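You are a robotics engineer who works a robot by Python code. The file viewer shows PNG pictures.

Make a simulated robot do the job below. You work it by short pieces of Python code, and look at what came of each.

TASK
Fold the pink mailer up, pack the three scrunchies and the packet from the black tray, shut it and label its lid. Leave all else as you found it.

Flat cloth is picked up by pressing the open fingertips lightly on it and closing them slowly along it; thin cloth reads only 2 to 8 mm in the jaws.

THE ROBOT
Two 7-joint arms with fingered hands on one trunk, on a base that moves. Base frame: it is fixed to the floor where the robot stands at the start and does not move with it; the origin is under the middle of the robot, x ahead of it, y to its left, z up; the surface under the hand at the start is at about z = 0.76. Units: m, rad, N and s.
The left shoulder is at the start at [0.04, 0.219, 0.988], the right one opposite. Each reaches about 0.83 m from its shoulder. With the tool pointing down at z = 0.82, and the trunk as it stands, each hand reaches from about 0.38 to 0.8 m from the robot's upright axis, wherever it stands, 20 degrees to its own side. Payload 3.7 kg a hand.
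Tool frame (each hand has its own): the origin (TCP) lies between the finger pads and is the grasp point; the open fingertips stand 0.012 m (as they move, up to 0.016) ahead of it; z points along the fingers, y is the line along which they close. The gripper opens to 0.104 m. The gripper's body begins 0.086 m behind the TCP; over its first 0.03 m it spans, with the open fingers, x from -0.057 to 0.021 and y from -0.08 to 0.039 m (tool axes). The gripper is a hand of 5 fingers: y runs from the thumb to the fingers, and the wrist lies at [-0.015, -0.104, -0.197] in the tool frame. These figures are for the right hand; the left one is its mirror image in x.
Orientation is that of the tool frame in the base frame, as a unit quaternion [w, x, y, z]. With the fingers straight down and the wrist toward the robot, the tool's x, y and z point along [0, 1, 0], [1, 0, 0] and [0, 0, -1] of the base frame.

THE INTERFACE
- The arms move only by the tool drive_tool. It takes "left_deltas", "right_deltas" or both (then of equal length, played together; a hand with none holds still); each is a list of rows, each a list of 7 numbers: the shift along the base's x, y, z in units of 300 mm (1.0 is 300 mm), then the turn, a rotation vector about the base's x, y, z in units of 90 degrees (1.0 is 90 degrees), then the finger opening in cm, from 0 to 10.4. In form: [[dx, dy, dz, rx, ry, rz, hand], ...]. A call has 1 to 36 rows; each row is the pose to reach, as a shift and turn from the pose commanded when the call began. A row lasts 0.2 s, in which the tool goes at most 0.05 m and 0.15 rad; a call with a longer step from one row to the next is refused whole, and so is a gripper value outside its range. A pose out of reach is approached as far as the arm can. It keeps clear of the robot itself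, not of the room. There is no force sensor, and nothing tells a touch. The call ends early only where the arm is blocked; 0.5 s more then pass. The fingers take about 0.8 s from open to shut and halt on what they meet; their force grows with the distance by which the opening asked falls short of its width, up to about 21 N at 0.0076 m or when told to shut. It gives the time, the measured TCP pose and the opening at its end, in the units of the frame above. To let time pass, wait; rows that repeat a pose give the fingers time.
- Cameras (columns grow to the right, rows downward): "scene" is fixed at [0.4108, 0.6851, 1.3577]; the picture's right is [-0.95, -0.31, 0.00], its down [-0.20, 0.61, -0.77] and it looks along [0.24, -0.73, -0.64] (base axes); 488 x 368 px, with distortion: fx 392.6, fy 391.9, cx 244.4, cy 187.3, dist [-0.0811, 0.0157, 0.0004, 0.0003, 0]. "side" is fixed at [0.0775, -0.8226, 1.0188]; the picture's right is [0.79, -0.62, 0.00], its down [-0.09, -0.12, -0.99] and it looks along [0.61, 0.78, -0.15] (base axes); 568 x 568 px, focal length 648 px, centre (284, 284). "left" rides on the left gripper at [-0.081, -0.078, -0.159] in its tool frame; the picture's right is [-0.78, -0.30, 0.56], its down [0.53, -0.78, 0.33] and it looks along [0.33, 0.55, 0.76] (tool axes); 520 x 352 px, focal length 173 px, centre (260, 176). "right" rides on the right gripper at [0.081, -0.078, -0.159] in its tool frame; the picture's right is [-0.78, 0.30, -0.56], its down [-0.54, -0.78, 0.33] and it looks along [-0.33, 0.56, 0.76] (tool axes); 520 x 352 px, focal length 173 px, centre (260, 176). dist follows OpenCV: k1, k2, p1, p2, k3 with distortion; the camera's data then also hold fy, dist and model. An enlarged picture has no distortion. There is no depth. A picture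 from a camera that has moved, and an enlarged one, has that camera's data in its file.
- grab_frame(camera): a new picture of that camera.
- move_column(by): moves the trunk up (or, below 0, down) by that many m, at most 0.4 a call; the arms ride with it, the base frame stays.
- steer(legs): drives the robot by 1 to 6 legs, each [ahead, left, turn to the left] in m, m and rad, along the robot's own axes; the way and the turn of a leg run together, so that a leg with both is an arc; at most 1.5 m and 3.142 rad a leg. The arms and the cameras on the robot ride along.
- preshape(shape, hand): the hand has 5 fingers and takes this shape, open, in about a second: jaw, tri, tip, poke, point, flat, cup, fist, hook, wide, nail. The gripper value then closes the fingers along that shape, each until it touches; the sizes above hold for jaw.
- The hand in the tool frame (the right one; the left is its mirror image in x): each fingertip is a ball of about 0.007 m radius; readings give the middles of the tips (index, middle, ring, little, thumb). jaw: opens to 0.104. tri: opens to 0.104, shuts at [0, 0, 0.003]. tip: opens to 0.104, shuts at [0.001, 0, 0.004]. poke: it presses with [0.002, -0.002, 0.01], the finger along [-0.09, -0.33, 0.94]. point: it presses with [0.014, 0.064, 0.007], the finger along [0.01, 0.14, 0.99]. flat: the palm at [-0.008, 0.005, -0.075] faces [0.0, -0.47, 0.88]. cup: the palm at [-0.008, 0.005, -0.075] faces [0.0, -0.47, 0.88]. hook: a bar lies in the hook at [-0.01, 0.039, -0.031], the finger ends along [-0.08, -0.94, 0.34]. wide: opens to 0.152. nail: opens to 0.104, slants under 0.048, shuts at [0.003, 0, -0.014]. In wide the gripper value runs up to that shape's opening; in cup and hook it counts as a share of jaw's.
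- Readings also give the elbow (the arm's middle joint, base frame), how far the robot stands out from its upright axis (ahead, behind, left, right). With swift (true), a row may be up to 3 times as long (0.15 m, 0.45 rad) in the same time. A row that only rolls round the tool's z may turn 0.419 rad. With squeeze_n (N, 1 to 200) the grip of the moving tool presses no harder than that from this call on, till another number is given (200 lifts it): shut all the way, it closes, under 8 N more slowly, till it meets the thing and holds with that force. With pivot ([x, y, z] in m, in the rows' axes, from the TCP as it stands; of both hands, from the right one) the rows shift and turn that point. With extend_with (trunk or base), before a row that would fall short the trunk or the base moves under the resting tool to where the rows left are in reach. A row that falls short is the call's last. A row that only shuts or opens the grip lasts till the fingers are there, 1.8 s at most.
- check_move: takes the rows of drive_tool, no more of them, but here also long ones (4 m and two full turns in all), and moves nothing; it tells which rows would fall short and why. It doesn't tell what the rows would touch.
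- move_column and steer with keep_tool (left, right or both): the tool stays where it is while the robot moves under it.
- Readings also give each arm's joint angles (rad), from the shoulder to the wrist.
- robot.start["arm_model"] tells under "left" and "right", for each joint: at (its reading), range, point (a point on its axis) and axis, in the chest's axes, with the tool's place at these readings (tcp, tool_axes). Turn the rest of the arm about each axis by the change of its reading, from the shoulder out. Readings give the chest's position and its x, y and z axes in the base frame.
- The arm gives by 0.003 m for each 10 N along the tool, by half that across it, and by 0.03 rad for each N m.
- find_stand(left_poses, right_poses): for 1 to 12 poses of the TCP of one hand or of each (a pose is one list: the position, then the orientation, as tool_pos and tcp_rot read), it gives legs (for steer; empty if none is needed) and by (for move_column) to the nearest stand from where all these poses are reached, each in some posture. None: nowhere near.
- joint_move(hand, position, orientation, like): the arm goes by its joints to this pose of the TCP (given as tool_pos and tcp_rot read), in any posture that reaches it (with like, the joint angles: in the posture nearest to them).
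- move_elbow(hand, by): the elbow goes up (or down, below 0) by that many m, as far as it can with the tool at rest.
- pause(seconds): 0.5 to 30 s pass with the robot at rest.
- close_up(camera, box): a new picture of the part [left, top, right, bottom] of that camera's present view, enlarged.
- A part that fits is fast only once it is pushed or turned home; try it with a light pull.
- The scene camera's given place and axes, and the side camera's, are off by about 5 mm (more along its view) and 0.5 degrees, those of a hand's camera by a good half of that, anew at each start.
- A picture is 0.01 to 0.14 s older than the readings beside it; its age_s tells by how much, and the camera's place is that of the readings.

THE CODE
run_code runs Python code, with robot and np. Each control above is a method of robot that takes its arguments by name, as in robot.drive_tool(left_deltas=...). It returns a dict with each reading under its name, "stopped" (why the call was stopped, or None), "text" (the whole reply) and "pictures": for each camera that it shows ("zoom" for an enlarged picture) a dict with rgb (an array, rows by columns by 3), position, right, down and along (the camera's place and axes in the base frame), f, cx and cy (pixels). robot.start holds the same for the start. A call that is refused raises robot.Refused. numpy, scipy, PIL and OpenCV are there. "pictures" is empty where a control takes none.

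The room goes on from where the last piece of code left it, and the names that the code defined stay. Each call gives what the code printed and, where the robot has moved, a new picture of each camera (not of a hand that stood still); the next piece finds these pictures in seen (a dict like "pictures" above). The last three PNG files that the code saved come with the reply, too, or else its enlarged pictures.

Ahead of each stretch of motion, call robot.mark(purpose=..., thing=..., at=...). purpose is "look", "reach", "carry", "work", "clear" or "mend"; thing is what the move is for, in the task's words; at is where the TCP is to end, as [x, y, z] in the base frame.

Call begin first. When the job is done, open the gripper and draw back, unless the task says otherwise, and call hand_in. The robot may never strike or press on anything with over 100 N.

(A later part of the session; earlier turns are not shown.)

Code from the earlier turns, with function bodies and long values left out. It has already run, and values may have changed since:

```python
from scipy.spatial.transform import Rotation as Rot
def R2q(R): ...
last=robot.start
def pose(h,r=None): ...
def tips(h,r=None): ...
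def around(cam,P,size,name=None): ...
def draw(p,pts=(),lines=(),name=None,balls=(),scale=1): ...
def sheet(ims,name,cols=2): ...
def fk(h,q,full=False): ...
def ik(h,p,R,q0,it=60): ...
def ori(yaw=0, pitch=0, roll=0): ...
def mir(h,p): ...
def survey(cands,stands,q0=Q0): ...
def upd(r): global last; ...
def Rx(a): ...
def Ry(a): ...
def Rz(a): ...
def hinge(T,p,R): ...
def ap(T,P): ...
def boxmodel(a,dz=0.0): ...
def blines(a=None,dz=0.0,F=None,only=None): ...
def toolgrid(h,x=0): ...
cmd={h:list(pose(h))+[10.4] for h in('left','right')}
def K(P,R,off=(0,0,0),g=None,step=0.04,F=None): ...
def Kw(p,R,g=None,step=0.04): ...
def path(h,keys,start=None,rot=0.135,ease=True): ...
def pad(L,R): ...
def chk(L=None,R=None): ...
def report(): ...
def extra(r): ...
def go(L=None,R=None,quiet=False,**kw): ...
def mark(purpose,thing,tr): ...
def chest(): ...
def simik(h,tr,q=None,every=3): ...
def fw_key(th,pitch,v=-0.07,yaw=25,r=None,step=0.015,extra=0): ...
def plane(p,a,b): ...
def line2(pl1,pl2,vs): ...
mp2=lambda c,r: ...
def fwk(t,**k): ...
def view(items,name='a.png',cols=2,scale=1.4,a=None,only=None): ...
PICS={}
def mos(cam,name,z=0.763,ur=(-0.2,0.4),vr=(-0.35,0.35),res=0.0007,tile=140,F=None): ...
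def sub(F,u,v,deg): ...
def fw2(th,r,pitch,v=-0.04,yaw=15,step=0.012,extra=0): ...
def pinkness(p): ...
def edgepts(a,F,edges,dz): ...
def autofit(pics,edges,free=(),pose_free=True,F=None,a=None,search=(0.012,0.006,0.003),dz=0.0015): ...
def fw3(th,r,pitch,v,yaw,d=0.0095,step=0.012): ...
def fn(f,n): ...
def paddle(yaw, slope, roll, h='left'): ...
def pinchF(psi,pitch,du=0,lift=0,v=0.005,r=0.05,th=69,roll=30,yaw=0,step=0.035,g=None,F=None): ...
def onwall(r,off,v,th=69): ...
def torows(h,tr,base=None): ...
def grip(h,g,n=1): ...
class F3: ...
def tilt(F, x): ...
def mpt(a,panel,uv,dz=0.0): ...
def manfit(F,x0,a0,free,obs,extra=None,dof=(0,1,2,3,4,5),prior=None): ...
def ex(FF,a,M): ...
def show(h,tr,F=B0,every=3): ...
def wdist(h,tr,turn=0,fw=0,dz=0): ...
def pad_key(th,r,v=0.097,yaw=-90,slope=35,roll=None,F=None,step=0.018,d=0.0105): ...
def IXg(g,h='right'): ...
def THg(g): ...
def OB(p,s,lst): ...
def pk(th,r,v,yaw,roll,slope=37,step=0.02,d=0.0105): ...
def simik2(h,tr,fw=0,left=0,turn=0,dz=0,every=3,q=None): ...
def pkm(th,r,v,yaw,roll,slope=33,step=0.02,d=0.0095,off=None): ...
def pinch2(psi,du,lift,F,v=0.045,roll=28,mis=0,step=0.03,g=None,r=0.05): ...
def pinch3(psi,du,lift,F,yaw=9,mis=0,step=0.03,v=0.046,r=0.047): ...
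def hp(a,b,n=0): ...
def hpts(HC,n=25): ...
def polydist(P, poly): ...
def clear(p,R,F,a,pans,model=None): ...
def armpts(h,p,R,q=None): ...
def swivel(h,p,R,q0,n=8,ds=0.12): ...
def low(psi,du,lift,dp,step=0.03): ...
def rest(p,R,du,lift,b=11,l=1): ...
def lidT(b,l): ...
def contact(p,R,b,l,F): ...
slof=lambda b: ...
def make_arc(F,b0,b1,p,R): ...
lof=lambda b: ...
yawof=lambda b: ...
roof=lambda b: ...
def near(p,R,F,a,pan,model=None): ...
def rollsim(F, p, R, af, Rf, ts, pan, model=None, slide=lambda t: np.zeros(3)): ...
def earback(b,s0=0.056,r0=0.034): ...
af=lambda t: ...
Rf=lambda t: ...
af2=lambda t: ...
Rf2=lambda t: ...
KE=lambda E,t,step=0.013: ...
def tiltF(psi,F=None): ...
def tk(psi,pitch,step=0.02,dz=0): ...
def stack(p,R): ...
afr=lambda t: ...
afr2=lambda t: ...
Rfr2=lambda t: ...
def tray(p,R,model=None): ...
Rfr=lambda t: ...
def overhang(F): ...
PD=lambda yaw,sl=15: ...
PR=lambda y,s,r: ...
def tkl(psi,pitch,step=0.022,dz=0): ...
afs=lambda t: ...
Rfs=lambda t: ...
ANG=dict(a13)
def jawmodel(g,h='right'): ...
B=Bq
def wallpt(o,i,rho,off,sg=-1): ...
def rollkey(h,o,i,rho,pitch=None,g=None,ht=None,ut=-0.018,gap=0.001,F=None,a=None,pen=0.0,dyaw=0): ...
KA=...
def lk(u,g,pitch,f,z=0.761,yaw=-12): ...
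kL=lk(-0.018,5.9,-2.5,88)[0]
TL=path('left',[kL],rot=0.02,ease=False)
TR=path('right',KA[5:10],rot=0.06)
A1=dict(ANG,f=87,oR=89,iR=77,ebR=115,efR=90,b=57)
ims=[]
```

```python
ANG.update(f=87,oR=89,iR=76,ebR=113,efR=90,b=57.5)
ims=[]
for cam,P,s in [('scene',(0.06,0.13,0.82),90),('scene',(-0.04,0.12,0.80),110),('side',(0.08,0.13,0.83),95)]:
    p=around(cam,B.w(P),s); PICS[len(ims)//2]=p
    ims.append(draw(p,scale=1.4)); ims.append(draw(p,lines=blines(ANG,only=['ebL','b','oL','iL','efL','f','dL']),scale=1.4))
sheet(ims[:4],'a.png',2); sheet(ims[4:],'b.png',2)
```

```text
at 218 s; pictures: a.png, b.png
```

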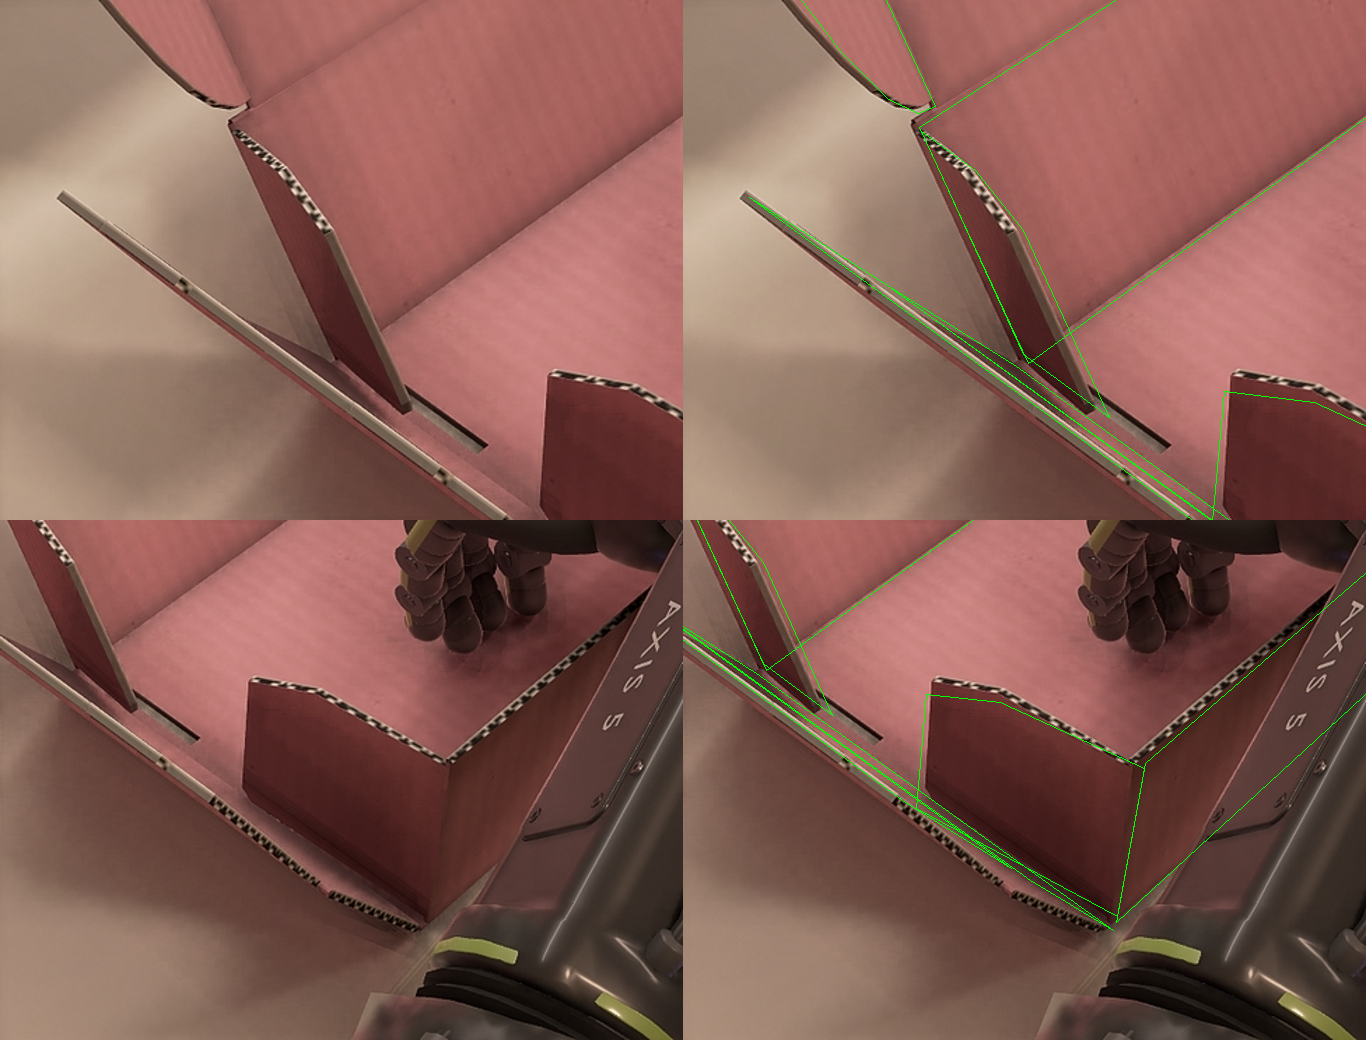

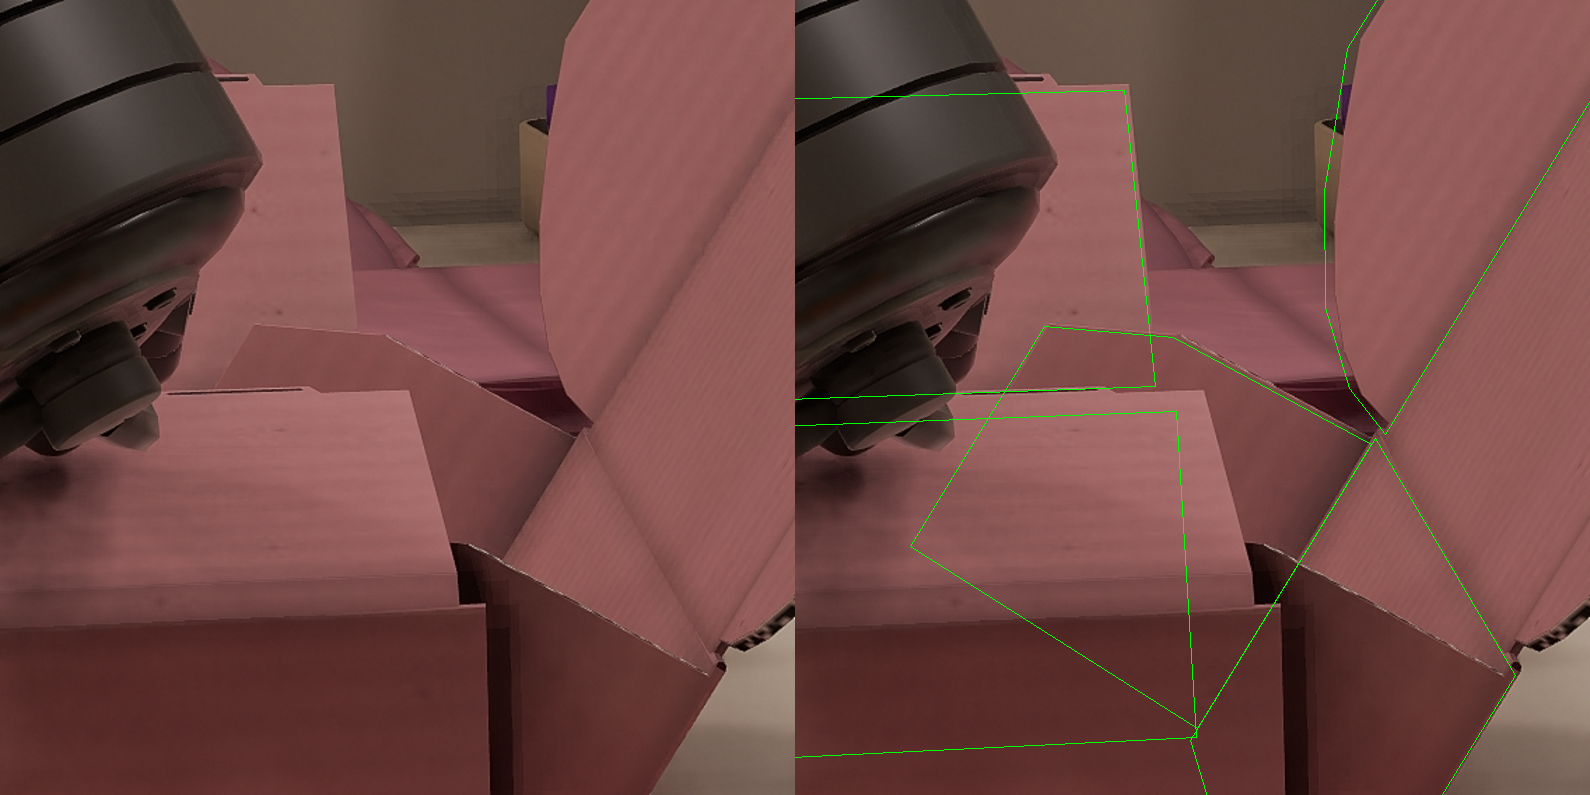

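```python
ANG.update(ebL=67,efL=86,f=89)
pR,RR_=pose('right'); pR0,RR0=pR.copy(),RR_.copy()
e=Rot.from_matrix(RR_@cmd['right'][1].T).as_rotvec()
kR=Kw(cmd['right'][0]+0.72*(pR-cmd['right'][0]),Rot.from_rotvec(0.72*e).as_matrix()@cmd['right'][1],step=0.003)
TR=path('right',[kR],ease=False)
k1=K((-0.018,-0.004,0.776),ori(-12,0,0),IXg(8.3,'left'),g=8.3,step=0.012); k1['gs']=1.2
k2=K((-0.062,0.025,0.858),ori(-8,0,0),g=10.4,step=0.035)
k3=K((-0.022,0.118,0.868),ori(7,2,0),g=10.4,step=0.035)
TL=path('left',[k1,k2,k3])
for i,(p,R,g) in enumerate(TL):
    print(i,np.round(B.l(p),4),round(g,1),clear(p,R,B,dict(ANG,f=80),['f','efL','ebL','iR','iL','dL'],jawmodel(g,'left')))
simik2('left',TL); chk(L=TL,R=TR)
```

```text
0 [-0.0568  0.0092  0.7674] 6.6 {'f': (-4.7, 'th3'), 'efL': (60.5, 'palm'), 'ebL': (93.7, 'lit2'), 'iR': (27.4, 'palm'), 'iL': (107.4, 'palm'), 'dL': (124.5, 'lit3'), 'table': (-5.1, 'mid')}
1 [-0.0628  0.0105  0.7749] 7.8 {'f': (4.7, 'th3'), 'efL': (60.6, 'palm'), 'ebL': (95.0, 'lit2'), 'iR': (27.6, 'palm'), 'iL': (107.3, 'palm'), 'dL': (127.1, 'lit3'), 'table': (3.3, 'mid')}
2 [-0.0644  0.0142  0.795 ] 8.8 {'f': (11.9, 'th3'), 'efL': (63.9, 'palm'), 'ebL': (93.8, 'lit2'), 'iR': (34.3, 'palm'), 'iL': (109.2, 'palm'), 'dL': (125.9, 'lit3'), 'table': (23.8, 'mid')}
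3 [-0.0633  0.0196  0.8404] 9.8 {'f': (20.7, 'th2'), 'efL': (66.6, 'lit'), 'ebL': (97.2, 'lit'), 'iR': (41.2, 'ix2'), 'iL': (108.7, 'lit'), 'dL': (125.9, 'lit2'), 'table': (69.2, 'mid')}
4 [-0.0608  0.0292  0.86  ] 10.4 {'f': (28.8, 'th'), 'efL': (67.4, 'lit'), 'ebL': (91.4, 'lit'), 'iR': (53.9, 'ix2'), 'iL': (104.4, 'lit'), 'dL': (121.9, 'lit'), 'table': (89.1, 'mid')}
5 [-0.0507  0.0542  0.8649] 10.4 {'f': (24.4, 'th'), 'efL': (51.0, 'ring'), 'ebL': (68.2, 'lit'), 'iR': (84.6, 'ix2'), 'iL': (81.6, 'lit'), 'dL': (103.3, 'ring2'), 'table': (93.5, 'th')}
6 [-0.0333  0.0929  0.8676] 10.4 {'f': (18.8, 'th'), 'efL': (32.1, 'th'), 'ebL': (32.0, 'ring'), 'iR': (125.6, 'th3'), 'iL': (47.4, 'lit'), 'dL': (76.3, 'ring2'), 'table': (95.4, 'th')}
7 [-0.022  0.118  0.868] 10.4 {'f': (19.6, 'th'), 'efL': (20.7, 'th'), 'ebL': (18.4, 'mid'), 'iR': (145.5, 'th3'), 'iL': (25.1, 'lit'), 'dL': (63.4, 'mid2'), 'table': (95.4, 'th')}
0 [ 0.74  0.41 -1.18  2.1   0.34 -1.61  1.05] err 0.000 0.00 elb [-0.26  0.3   0.89] wr [-0.2   0.03  0.97] d 0.340
3 [ 0.86  0.4  -1.11  2.24  0.45 -1.82  1.11] err 0.000 0.00 elb [-0.23  0.3   0.91] wr [-0.21  0.03  1.04] d 0.304
6 [ 0.93  0.56 -1.03  2.26  0.53 -1.87  1.23] err 0.000 0.00 elb [-0.23  0.35  0.94] wr [-0.19  0.08  1.06] d 0.298
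7 [ 0.94  0.63 -1.01  2.24  0.54 -1.83  1.23] err 0.000 0.00 elb [-0.24  0.36  0.95] wr [-0.18  0.1   1.06] d 0.302
8 rows; every row is in reach
left fingertips at the last pose, as now bent (base frame): [[0.563, 0.175, 0.866], [0.57, 0.19, 0.867], [0.57, 0.207, 0.87], [0.576, 0.222, 0.882], [0.495, 0.204, 0.865]]
right fingertips at the last pose, as now bent (base frame): [[0.448, 0.026, 0.858], [0.464, 0.02, 0.86], [0.477, 0.01, 0.861], [0.489, -0.002, 0.873], [0.425, -0.034, 0.814]]
at 218 s; pictures: scene, side
```

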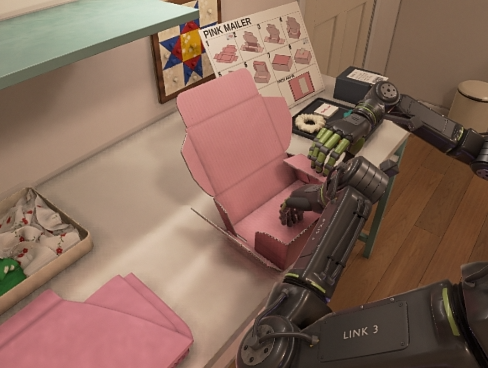

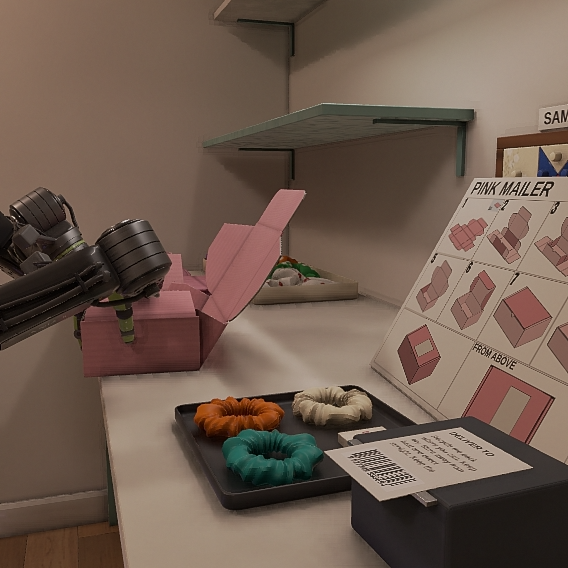

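```python
k2=K((-0.062,0.025,0.858),ori(-8,4,0),g=10.4,step=0.035)
k3=K((-0.022,0.118,0.866),ori(7,5,0),g=10.4,step=0.035)
TL=path('left',[k1,k2,k3])
mark('reach','left back ear and front wall of the pink mailer',TL)
go(L=TL,R=TR)
print(B.l(tips('left'))); print(B.l(tips('right')))
A1=dict(ANG,f=80)
view([('scene',(0,-0.03,0.81),200),('side',(0,-0.1,0.81),220),('left',(0,0.06,0.80),330),('right',(-0.03,-0.1,0.81),220)],a=A1)
```

```text
>> left joints allow a turn about the tool's z of: [4.363, -0.175]
  >> right joints allow a turn about the tool's z of: [2.269, -2.443]
left tcp [-0.0252  0.1178  0.8675] err mm [-3.2 -0.2  1.5] rot [-0.003  0.    -0.009] w 0.0983 q [ 0.82  0.58 -0.93  2.29  0.41 -1.87  1.15] elb [-0.22  0.37  0.92]
right tcp [-0.018  -0.1012  0.8428] err mm [0.6 0.1 3.3] rot [ 0.012 -0.    -0.003] w 0.0629 q [ 0.39  0.56 -0.28  1.72  1.8  -1.33 -1.11] elb [-0.27 -0.4   0.86]
[[ 0.0309  0.1183  0.8682]
 [ 0.032   0.1359  0.8688]
 [ 0.0318  0.152   0.8725]
 [ 0.0243  0.1669  0.8913]
 [-0.0846  0.111   0.8597]]
[[-0.0242 -0.0673  0.8625]
 [-0.0065 -0.067   0.8627]
 [ 0.0098 -0.0693  0.8651]
 [ 0.0247 -0.0744  0.877 ]
 [-0.0182 -0.1313  0.8179]]
at 221 s; pictures: scene, left, side, a.png
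```

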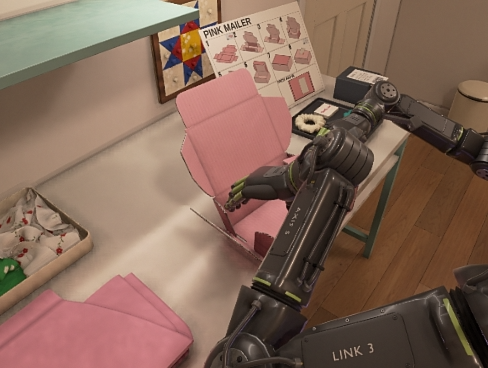

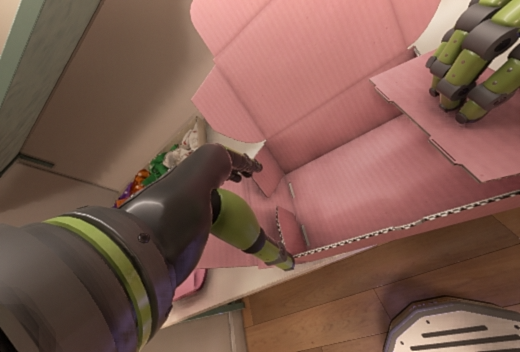

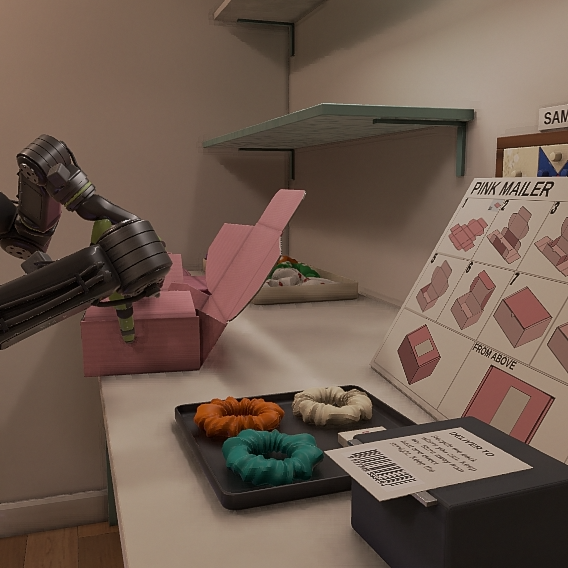

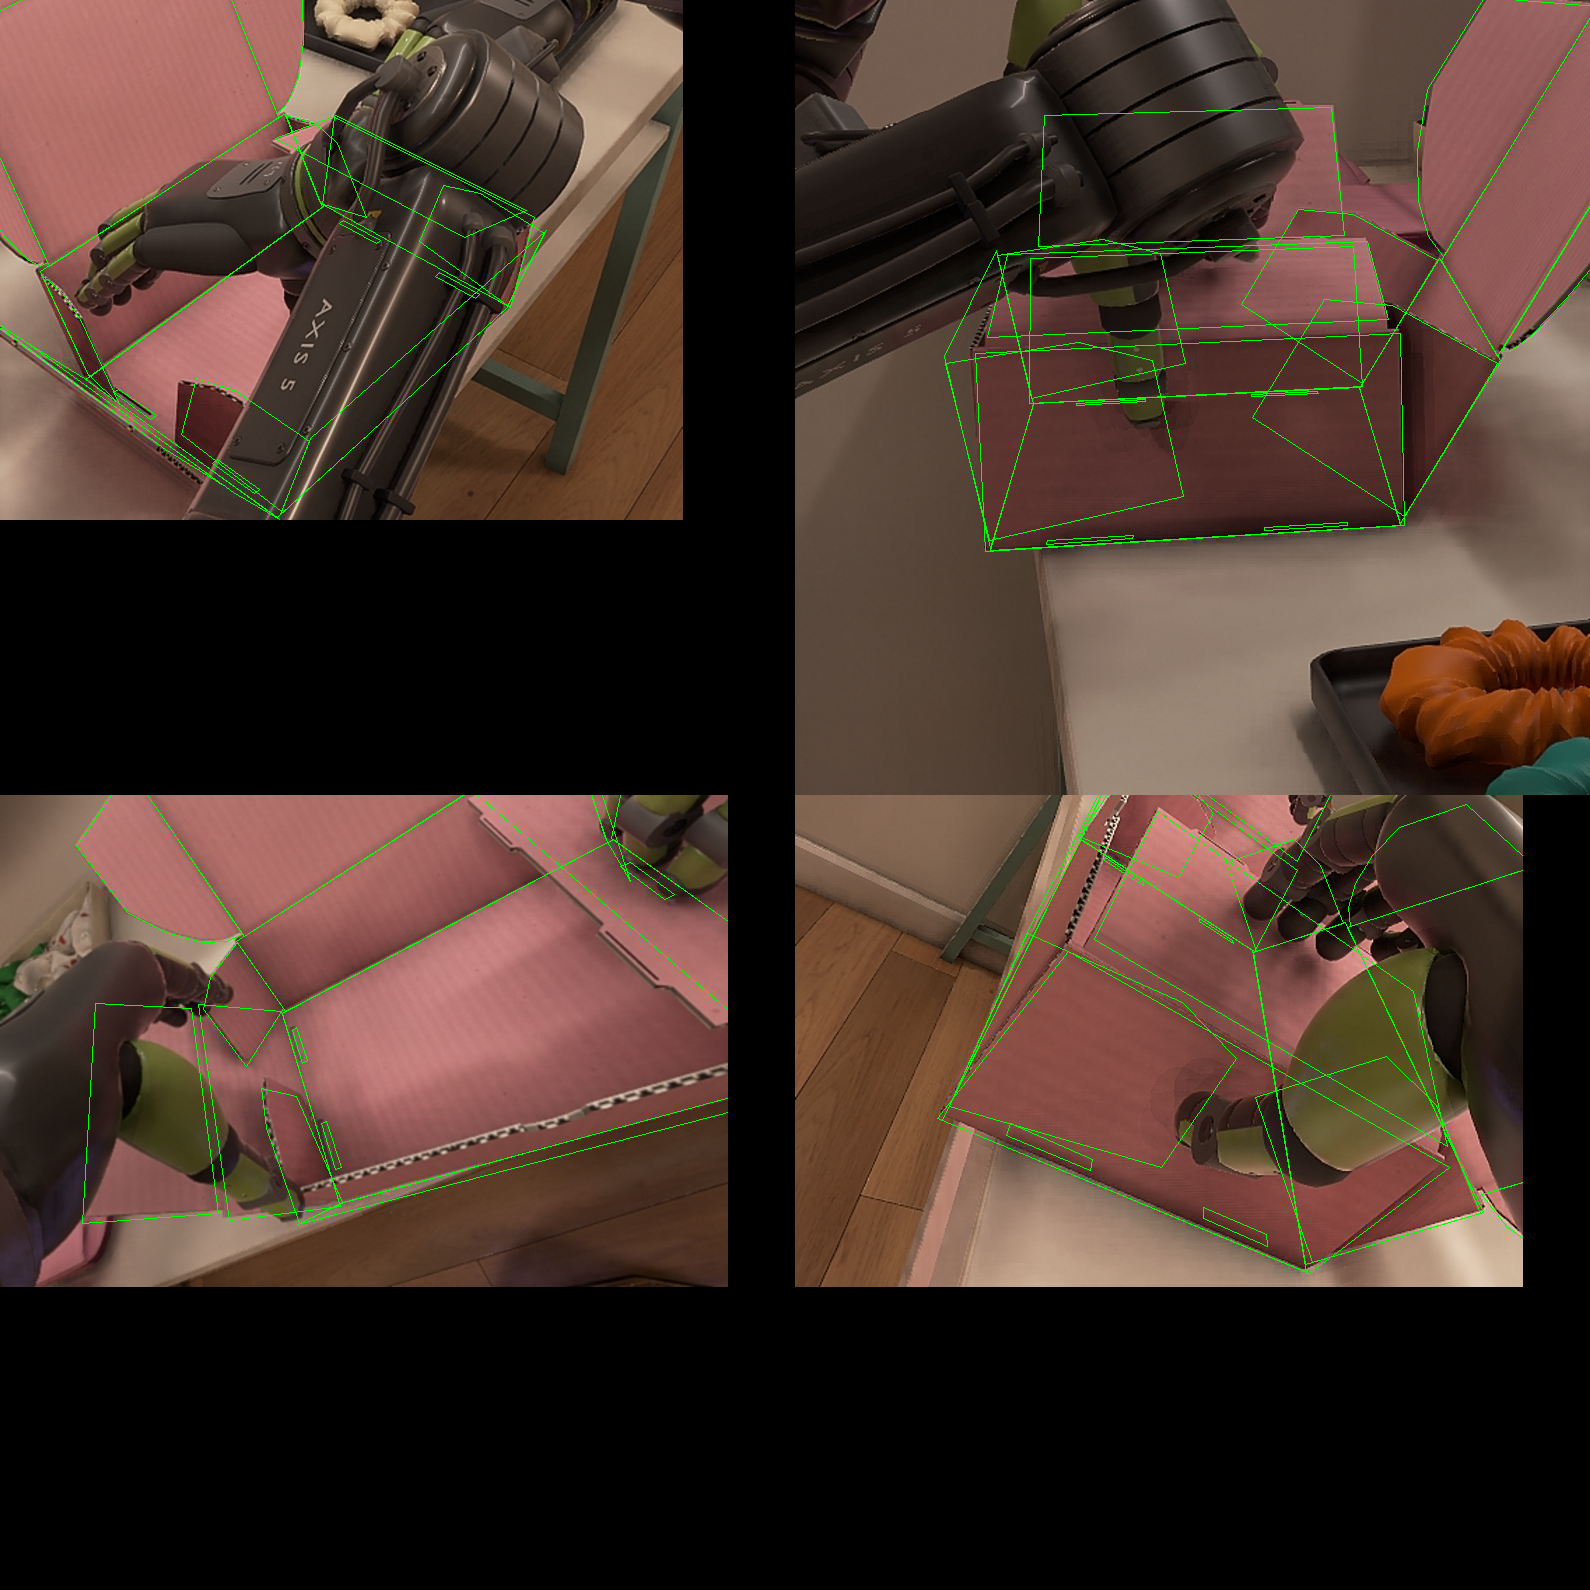

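```python
r=upd(robot.preshape(shape='wide',hand='left')); cmd['left'][2]=15.2
report()
print(np.array(last['left_fingertips'])); print(B.l(tips('left')))
ANG.update(f=88)
view([('scene',(0.05,0.12,0.83),110),('left',(0.06,0.135,0.84),130),('left',(-0.07,0.1,0.83),130),('left',(0,0.0,0.80),400)],a=ANG)
```

```text
left tcp [-0.0255  0.1178  0.8672] err mm [-3.5 -0.2  1.2] rot [-0.003  0.    -0.009] w 0.1506 q [ 0.82  0.58 -0.93  2.29  0.41 -1.87  1.15] elb [-0.22  0.37  0.93]
right tcp [-0.0184 -0.1012  0.8418] err mm [0.1 0.1 2.3] rot [ 0.013 -0.001 -0.001] w 0.063 q [ 0.39  0.56 -0.28  1.72  1.8  -1.33 -1.11] elb [-0.27 -0.4   0.86]
[[-0.0062  0.0819 -0.0123]
 [ 0.0109  0.0802 -0.0123]
 [ 0.0283  0.0806 -0.0142]
 [ 0.0458  0.077  -0.0351]
 [-0.0006 -0.0834 -0.014 ]]
[[ 0.0552  0.1208  0.8865]
 [ 0.0516  0.1376  0.8864]
 [ 0.0499  0.1549  0.8882]
 [ 0.0426  0.1718  0.9087]
 [-0.1092  0.1078  0.8739]]
at 221 s; pictures: scene, left, side, a.png
```

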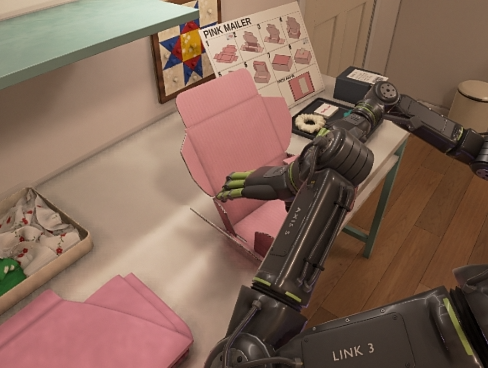

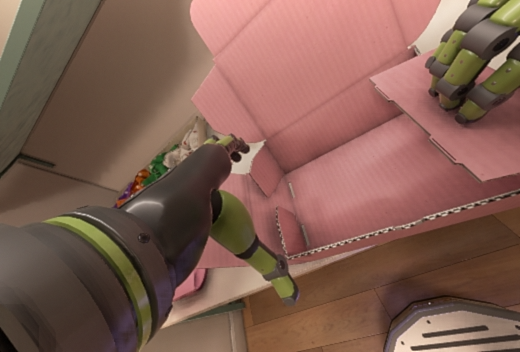

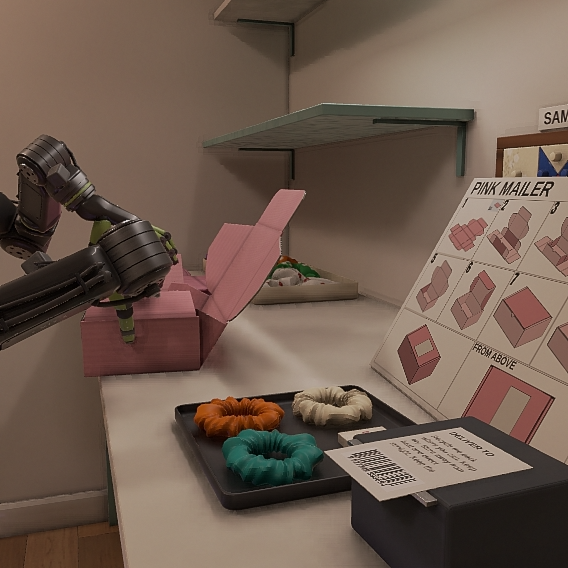

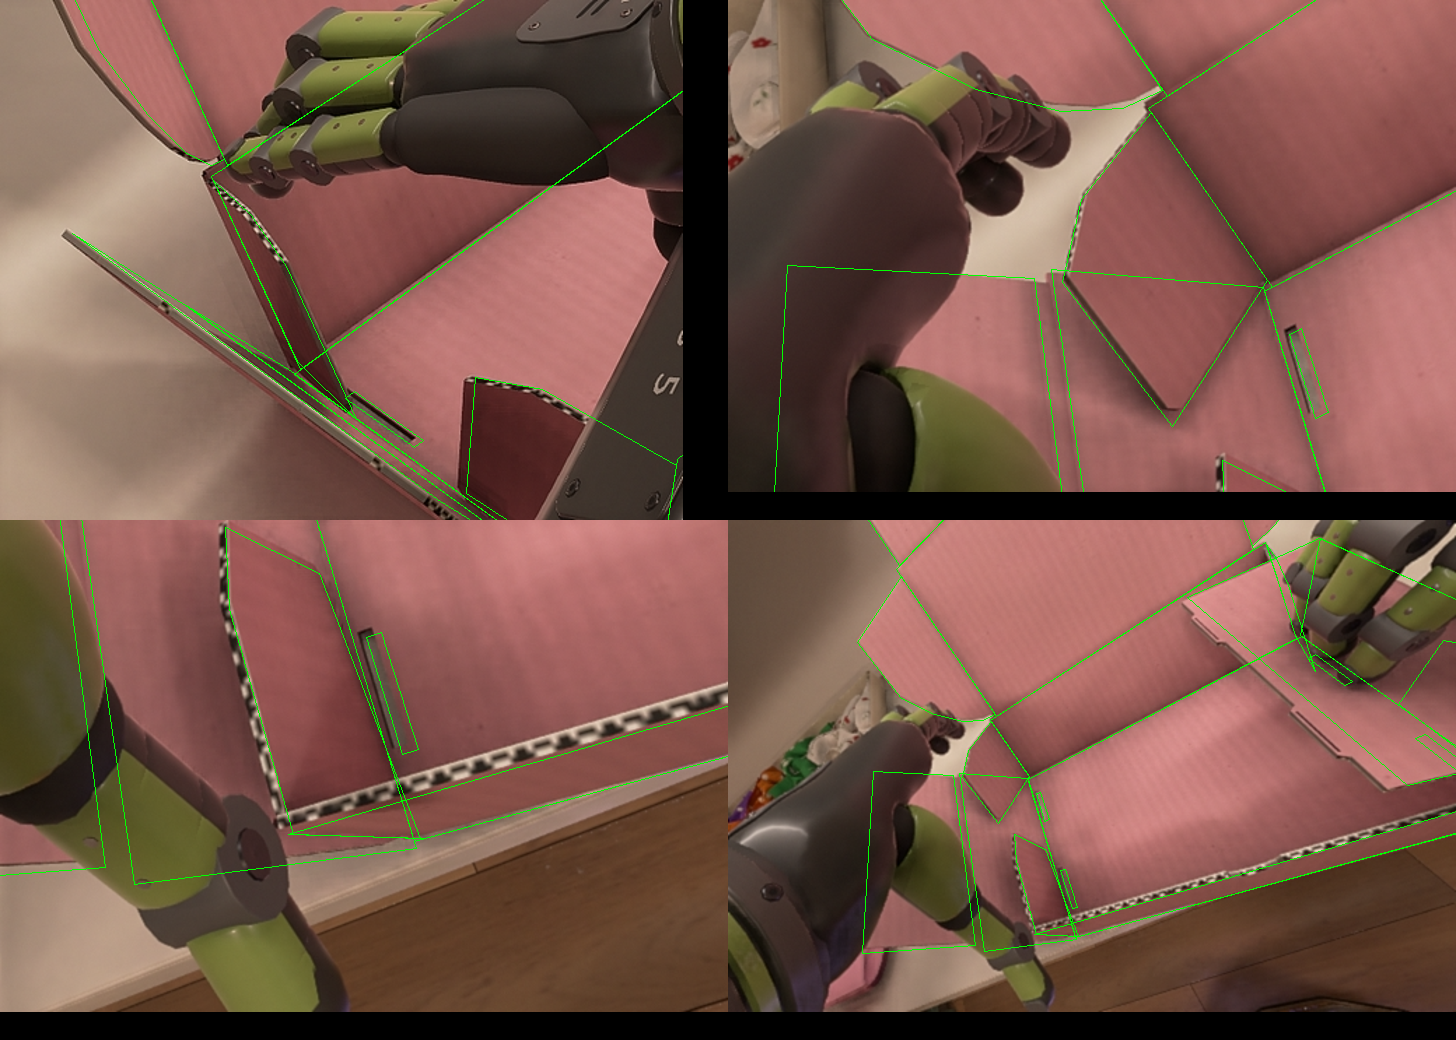

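```python
WG=[9.0,10.4,12.8,15.2]
WM=np.array([[0.011,0.0515,0.0025],[0.011,0.058,0.0015],[0.011,0.069,-0.0045],[0.0109,0.0802,-0.0123]])
WT=np.array([[0,-0.053,0.001],[0,-0.060,0.0],[0,-0.0717,-0.006],[-0.0006,-0.0834,-0.014]])
wm=lambda g:np.array([np.interp(g,WG,WM[:,j]) for j in range(3)])
wt=lambda g:np.array([np.interp(g,WG,WT[:,j]) for j in range(3)])
def earball(b,e,d=0.058,r=0.007):
    T=boxmodel(dict(ANG,b=b,ebL=e))['ebL'][0]; hh=0.0695-(d-0.0475)*0.51
    return ap(T,[0.076+hh+r*0.891,0.1165+d+r*0.454,0])
EE=lambda b:np.interp(b,[57.5,63,70,80,88,92],[67,70.5,74.8,81.6,87.2,88.5])
def earkey(b,g,pitch,dz=0,err=np.array([-0.003,0,0.001]),d=0.058,step=0.008):
    P=earball(b,EE(b),d)+[0,0,dz]; R=ori(7,pitch,0)
    k=K(P-err,R,wm(g),g=g,step=step); k['gs']=0.6
    print(b,g,'ball',np.round(P,4),'thumb',np.round(P+R@(wt(g)-wm(g)),4)); return k
ks=[earkey(57.5,15.2,9,dz=0.010,step=0.02),earkey(57.5,15.2,10,dz=0.0),earkey(62,14.4,11),earkey(67,13.6,12),earkey(72,12.8,13)]
for b,g,p in[(78,11.6,14),(84,10.4,15),(88.5,9.4,16)]: earkey(b,g,p)
TL=path('left',ks); print(len(TL))
pR,RR_=pose('right')
TR=path('right',[Kw(pR+[0,0,0.0022],RR_,step=0.002)],ease=False); print(len(TR))
mark('work','back wall of the pink mailer, by its left ear',TL)
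go(L=TL,R=TR)
print(np.array(last['left_fingertips'])); print(B.l(tips('left'))); print(B.l(tips('right')))
A1=dict(ANG,b=72,ebL=EE(72),iR=73,ebR=100)
view([('scene',(0.03,0.12,0.83),130),('side',(0.04,-0.1,0.83),220),('left',(0.0,0.12,0.83),180),('left',(0,0.0,0.80),400)],a=A1)
```

```text
57.5 15.2 ball [0.0663 0.1404 0.8611] thumb [-0.0929  0.1093  0.8372]
57.5 15.2 ball [0.0663 0.1404 0.8511] thumb [-0.0925  0.1093  0.8244]
62 14.4 ball [0.0583 0.1376 0.8506] thumb [-0.0926  0.1076  0.8225]
67 13.6 ball [0.0497 0.1344 0.8491] thumb [-0.0933  0.1056  0.8198]
72 12.8 ball [0.0413 0.1311 0.8468] thumb [-0.0938  0.1035  0.8166]
78 11.6 ball [0.0317 0.1269 0.8429] thumb [-0.0919  0.1006  0.813 ]
84 10.4 ball [0.0228 0.1225 0.8379] thumb [-0.0894  0.0976  0.8088]
88.5 9.4 ball [0.0168 0.1193 0.8335] thumb [-0.0857  0.0957  0.805 ]
8
3
  >> left joints allow a turn about the tool's z of: [4.538, -0.349]
  >> right joints allow a turn about the tool's z of: [3.316, -2.443]
left tcp [-0.0213  0.1112  0.8263] err mm [-1.2 -0.9  0.4] rot [ 0.004  0.005 -0.012] w 0.1451 q [ 0.72  0.61 -1.07  2.3   0.12 -1.73  1.21] elb [-0.25  0.38  0.9 ]
right tcp [-0.0173 -0.1019  0.8456] err mm [ 1.2 -0.8  1.6] rot [ 0.002  0.001 -0.002] w 0.0626 q [ 0.4   0.56 -0.28  1.72  1.8  -1.33 -1.1 ] elb [-0.27 -0.4   0.85]
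[[-0.0055  0.076  -0.0101]
 [ 0.011   0.0787 -0.0104]
 [ 0.0269  0.0744 -0.0099]
 [ 0.0425  0.0686 -0.0278]
 [-0.0003 -0.0763 -0.0094]]
[[ 0.0508  0.1135  0.8529]
 [ 0.0515  0.1302  0.8538]
 [ 0.0457  0.1456  0.8525]
 [ 0.0345  0.16    0.8687]
 [-0.0973  0.1025  0.8187]]
[[-0.0235 -0.0681  0.8654]
 [-0.0065 -0.0699  0.8655]
 [ 0.0105 -0.0702  0.868 ]
 [ 0.0255 -0.0753  0.8798]
 [-0.0175 -0.132   0.8206]]
at 226 s; pictures: scene, left, side, a.png
```

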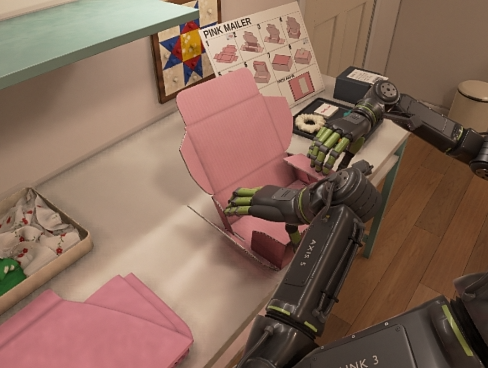

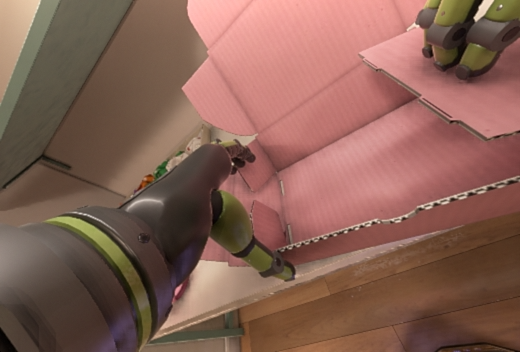

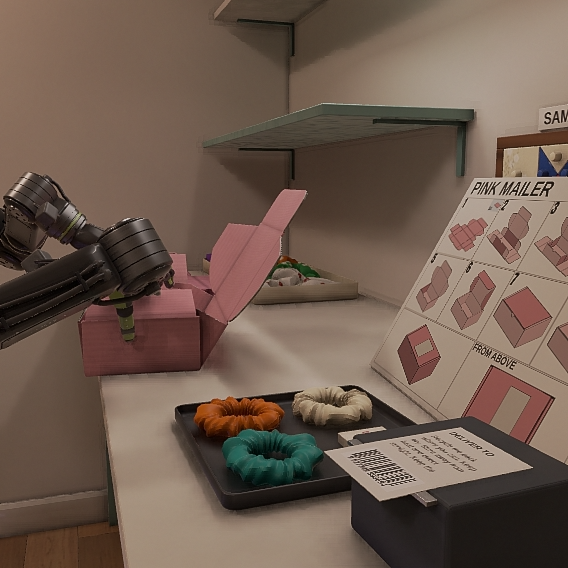

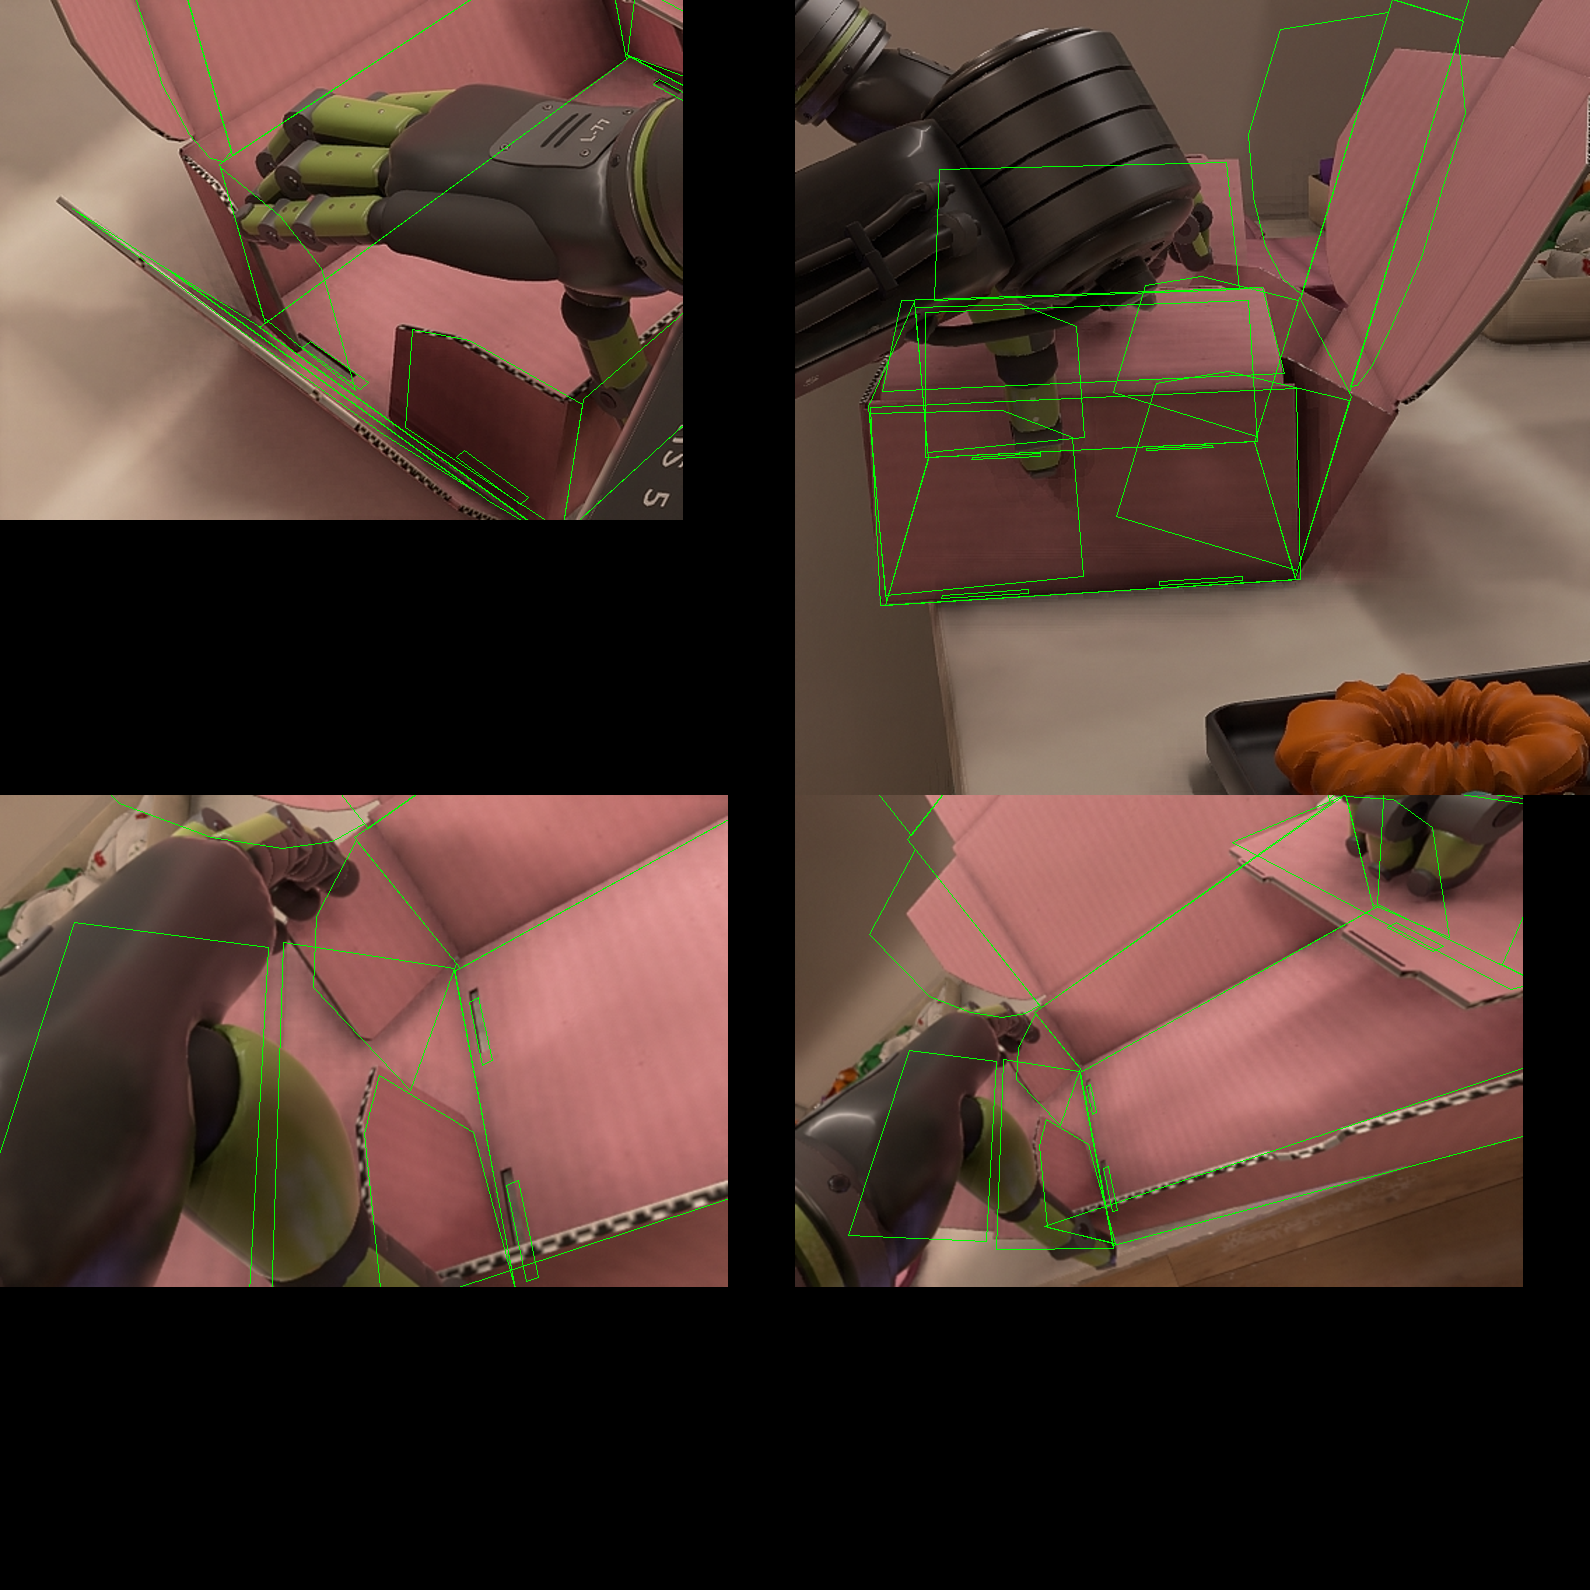

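```python
print(last['text'][:2500])
print(cmd['left'][2], [t[2] for t in TL])
ims=[]
for cam,P,s in [('scene',(0.05,0.14,0.85),70),('side',(0.05,0.14,0.85),95),('left',(0.05,0.14,0.85),90),('left',(0.07,-0.11,0.83),90)]:
    p=around(cam,B.w(P),s); PICS[len(ims)]=p
    ims.append(draw(p,balls=[(t,0.007) for t in tips('left')[:4]],scale=1.4))
sheet(ims,'a.png',2)
```

```text
t: 223.6
left_tool_pos: [0.5276, 0.1862, 0.8263]
left_tcp_rot: [0.089, 0.811, 0.575, 0.066]
left_width: 0.1451
left_shape: wide
left_fingertips: [[-0.0055, 0.076, -0.0101], [0.011, 0.0787, -0.0104], [0.0269, 0.0744, -0.0099], [0.0425, 0.0686, -0.0278], [-0.0003, -0.0763, -0.0094]]
left_joint angles: [0.716, 0.611, -1.07, 2.295, 0.122, -1.726, 1.211]
left_elbow: [0.4371, 0.5231, 0.8996]
right_tool_pos: [0.439, -0.0077, 0.8456]
right_tcp_rot: [0.072, 0.213, 0.927, 0.299]
right_width: 0.0626
right_shape: jaw
right_fingertips: [[0.0063, 0.039, 0.0037], [-0.0107, 0.0377, 0.0027], [-0.0277, 0.0389, 0.0007], [-0.0428, 0.0417, -0.0118], [0.0002, -0.039, 0.0027]]
right_joint angles: [0.396, 0.557, -0.276, 1.724, 1.799, -1.33, -1.1]
right_elbow: [0.0848, -0.1648, 0.8525]
left joints allow a turn about the tool's z of: [4.538, -0.349]
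right joints allow a turn about the tool's z of: [3.316, -2.443]
trunk travel left (down, up): [-0.336, 0.136]
robot x, y, heading: [0.0832, 0.2481, -0.387]
stands out: [0.522, 0.381, 0.46, 0.456]
chest position: [0.0832, 0.2515, 1.0982]
chest axes: [[0.9227, -0.3854, -0.0009], [0.3854, 0.9227, 0.0003], [0.0008, -0.0006, 1.0]]
12.8 [15.2, 15.2, 15.2, 14.944002709685414, 14.340058284421918, 13.73611385915842, 13.132169433894925, 12.8]
at 226 s; pictures: a.png
```

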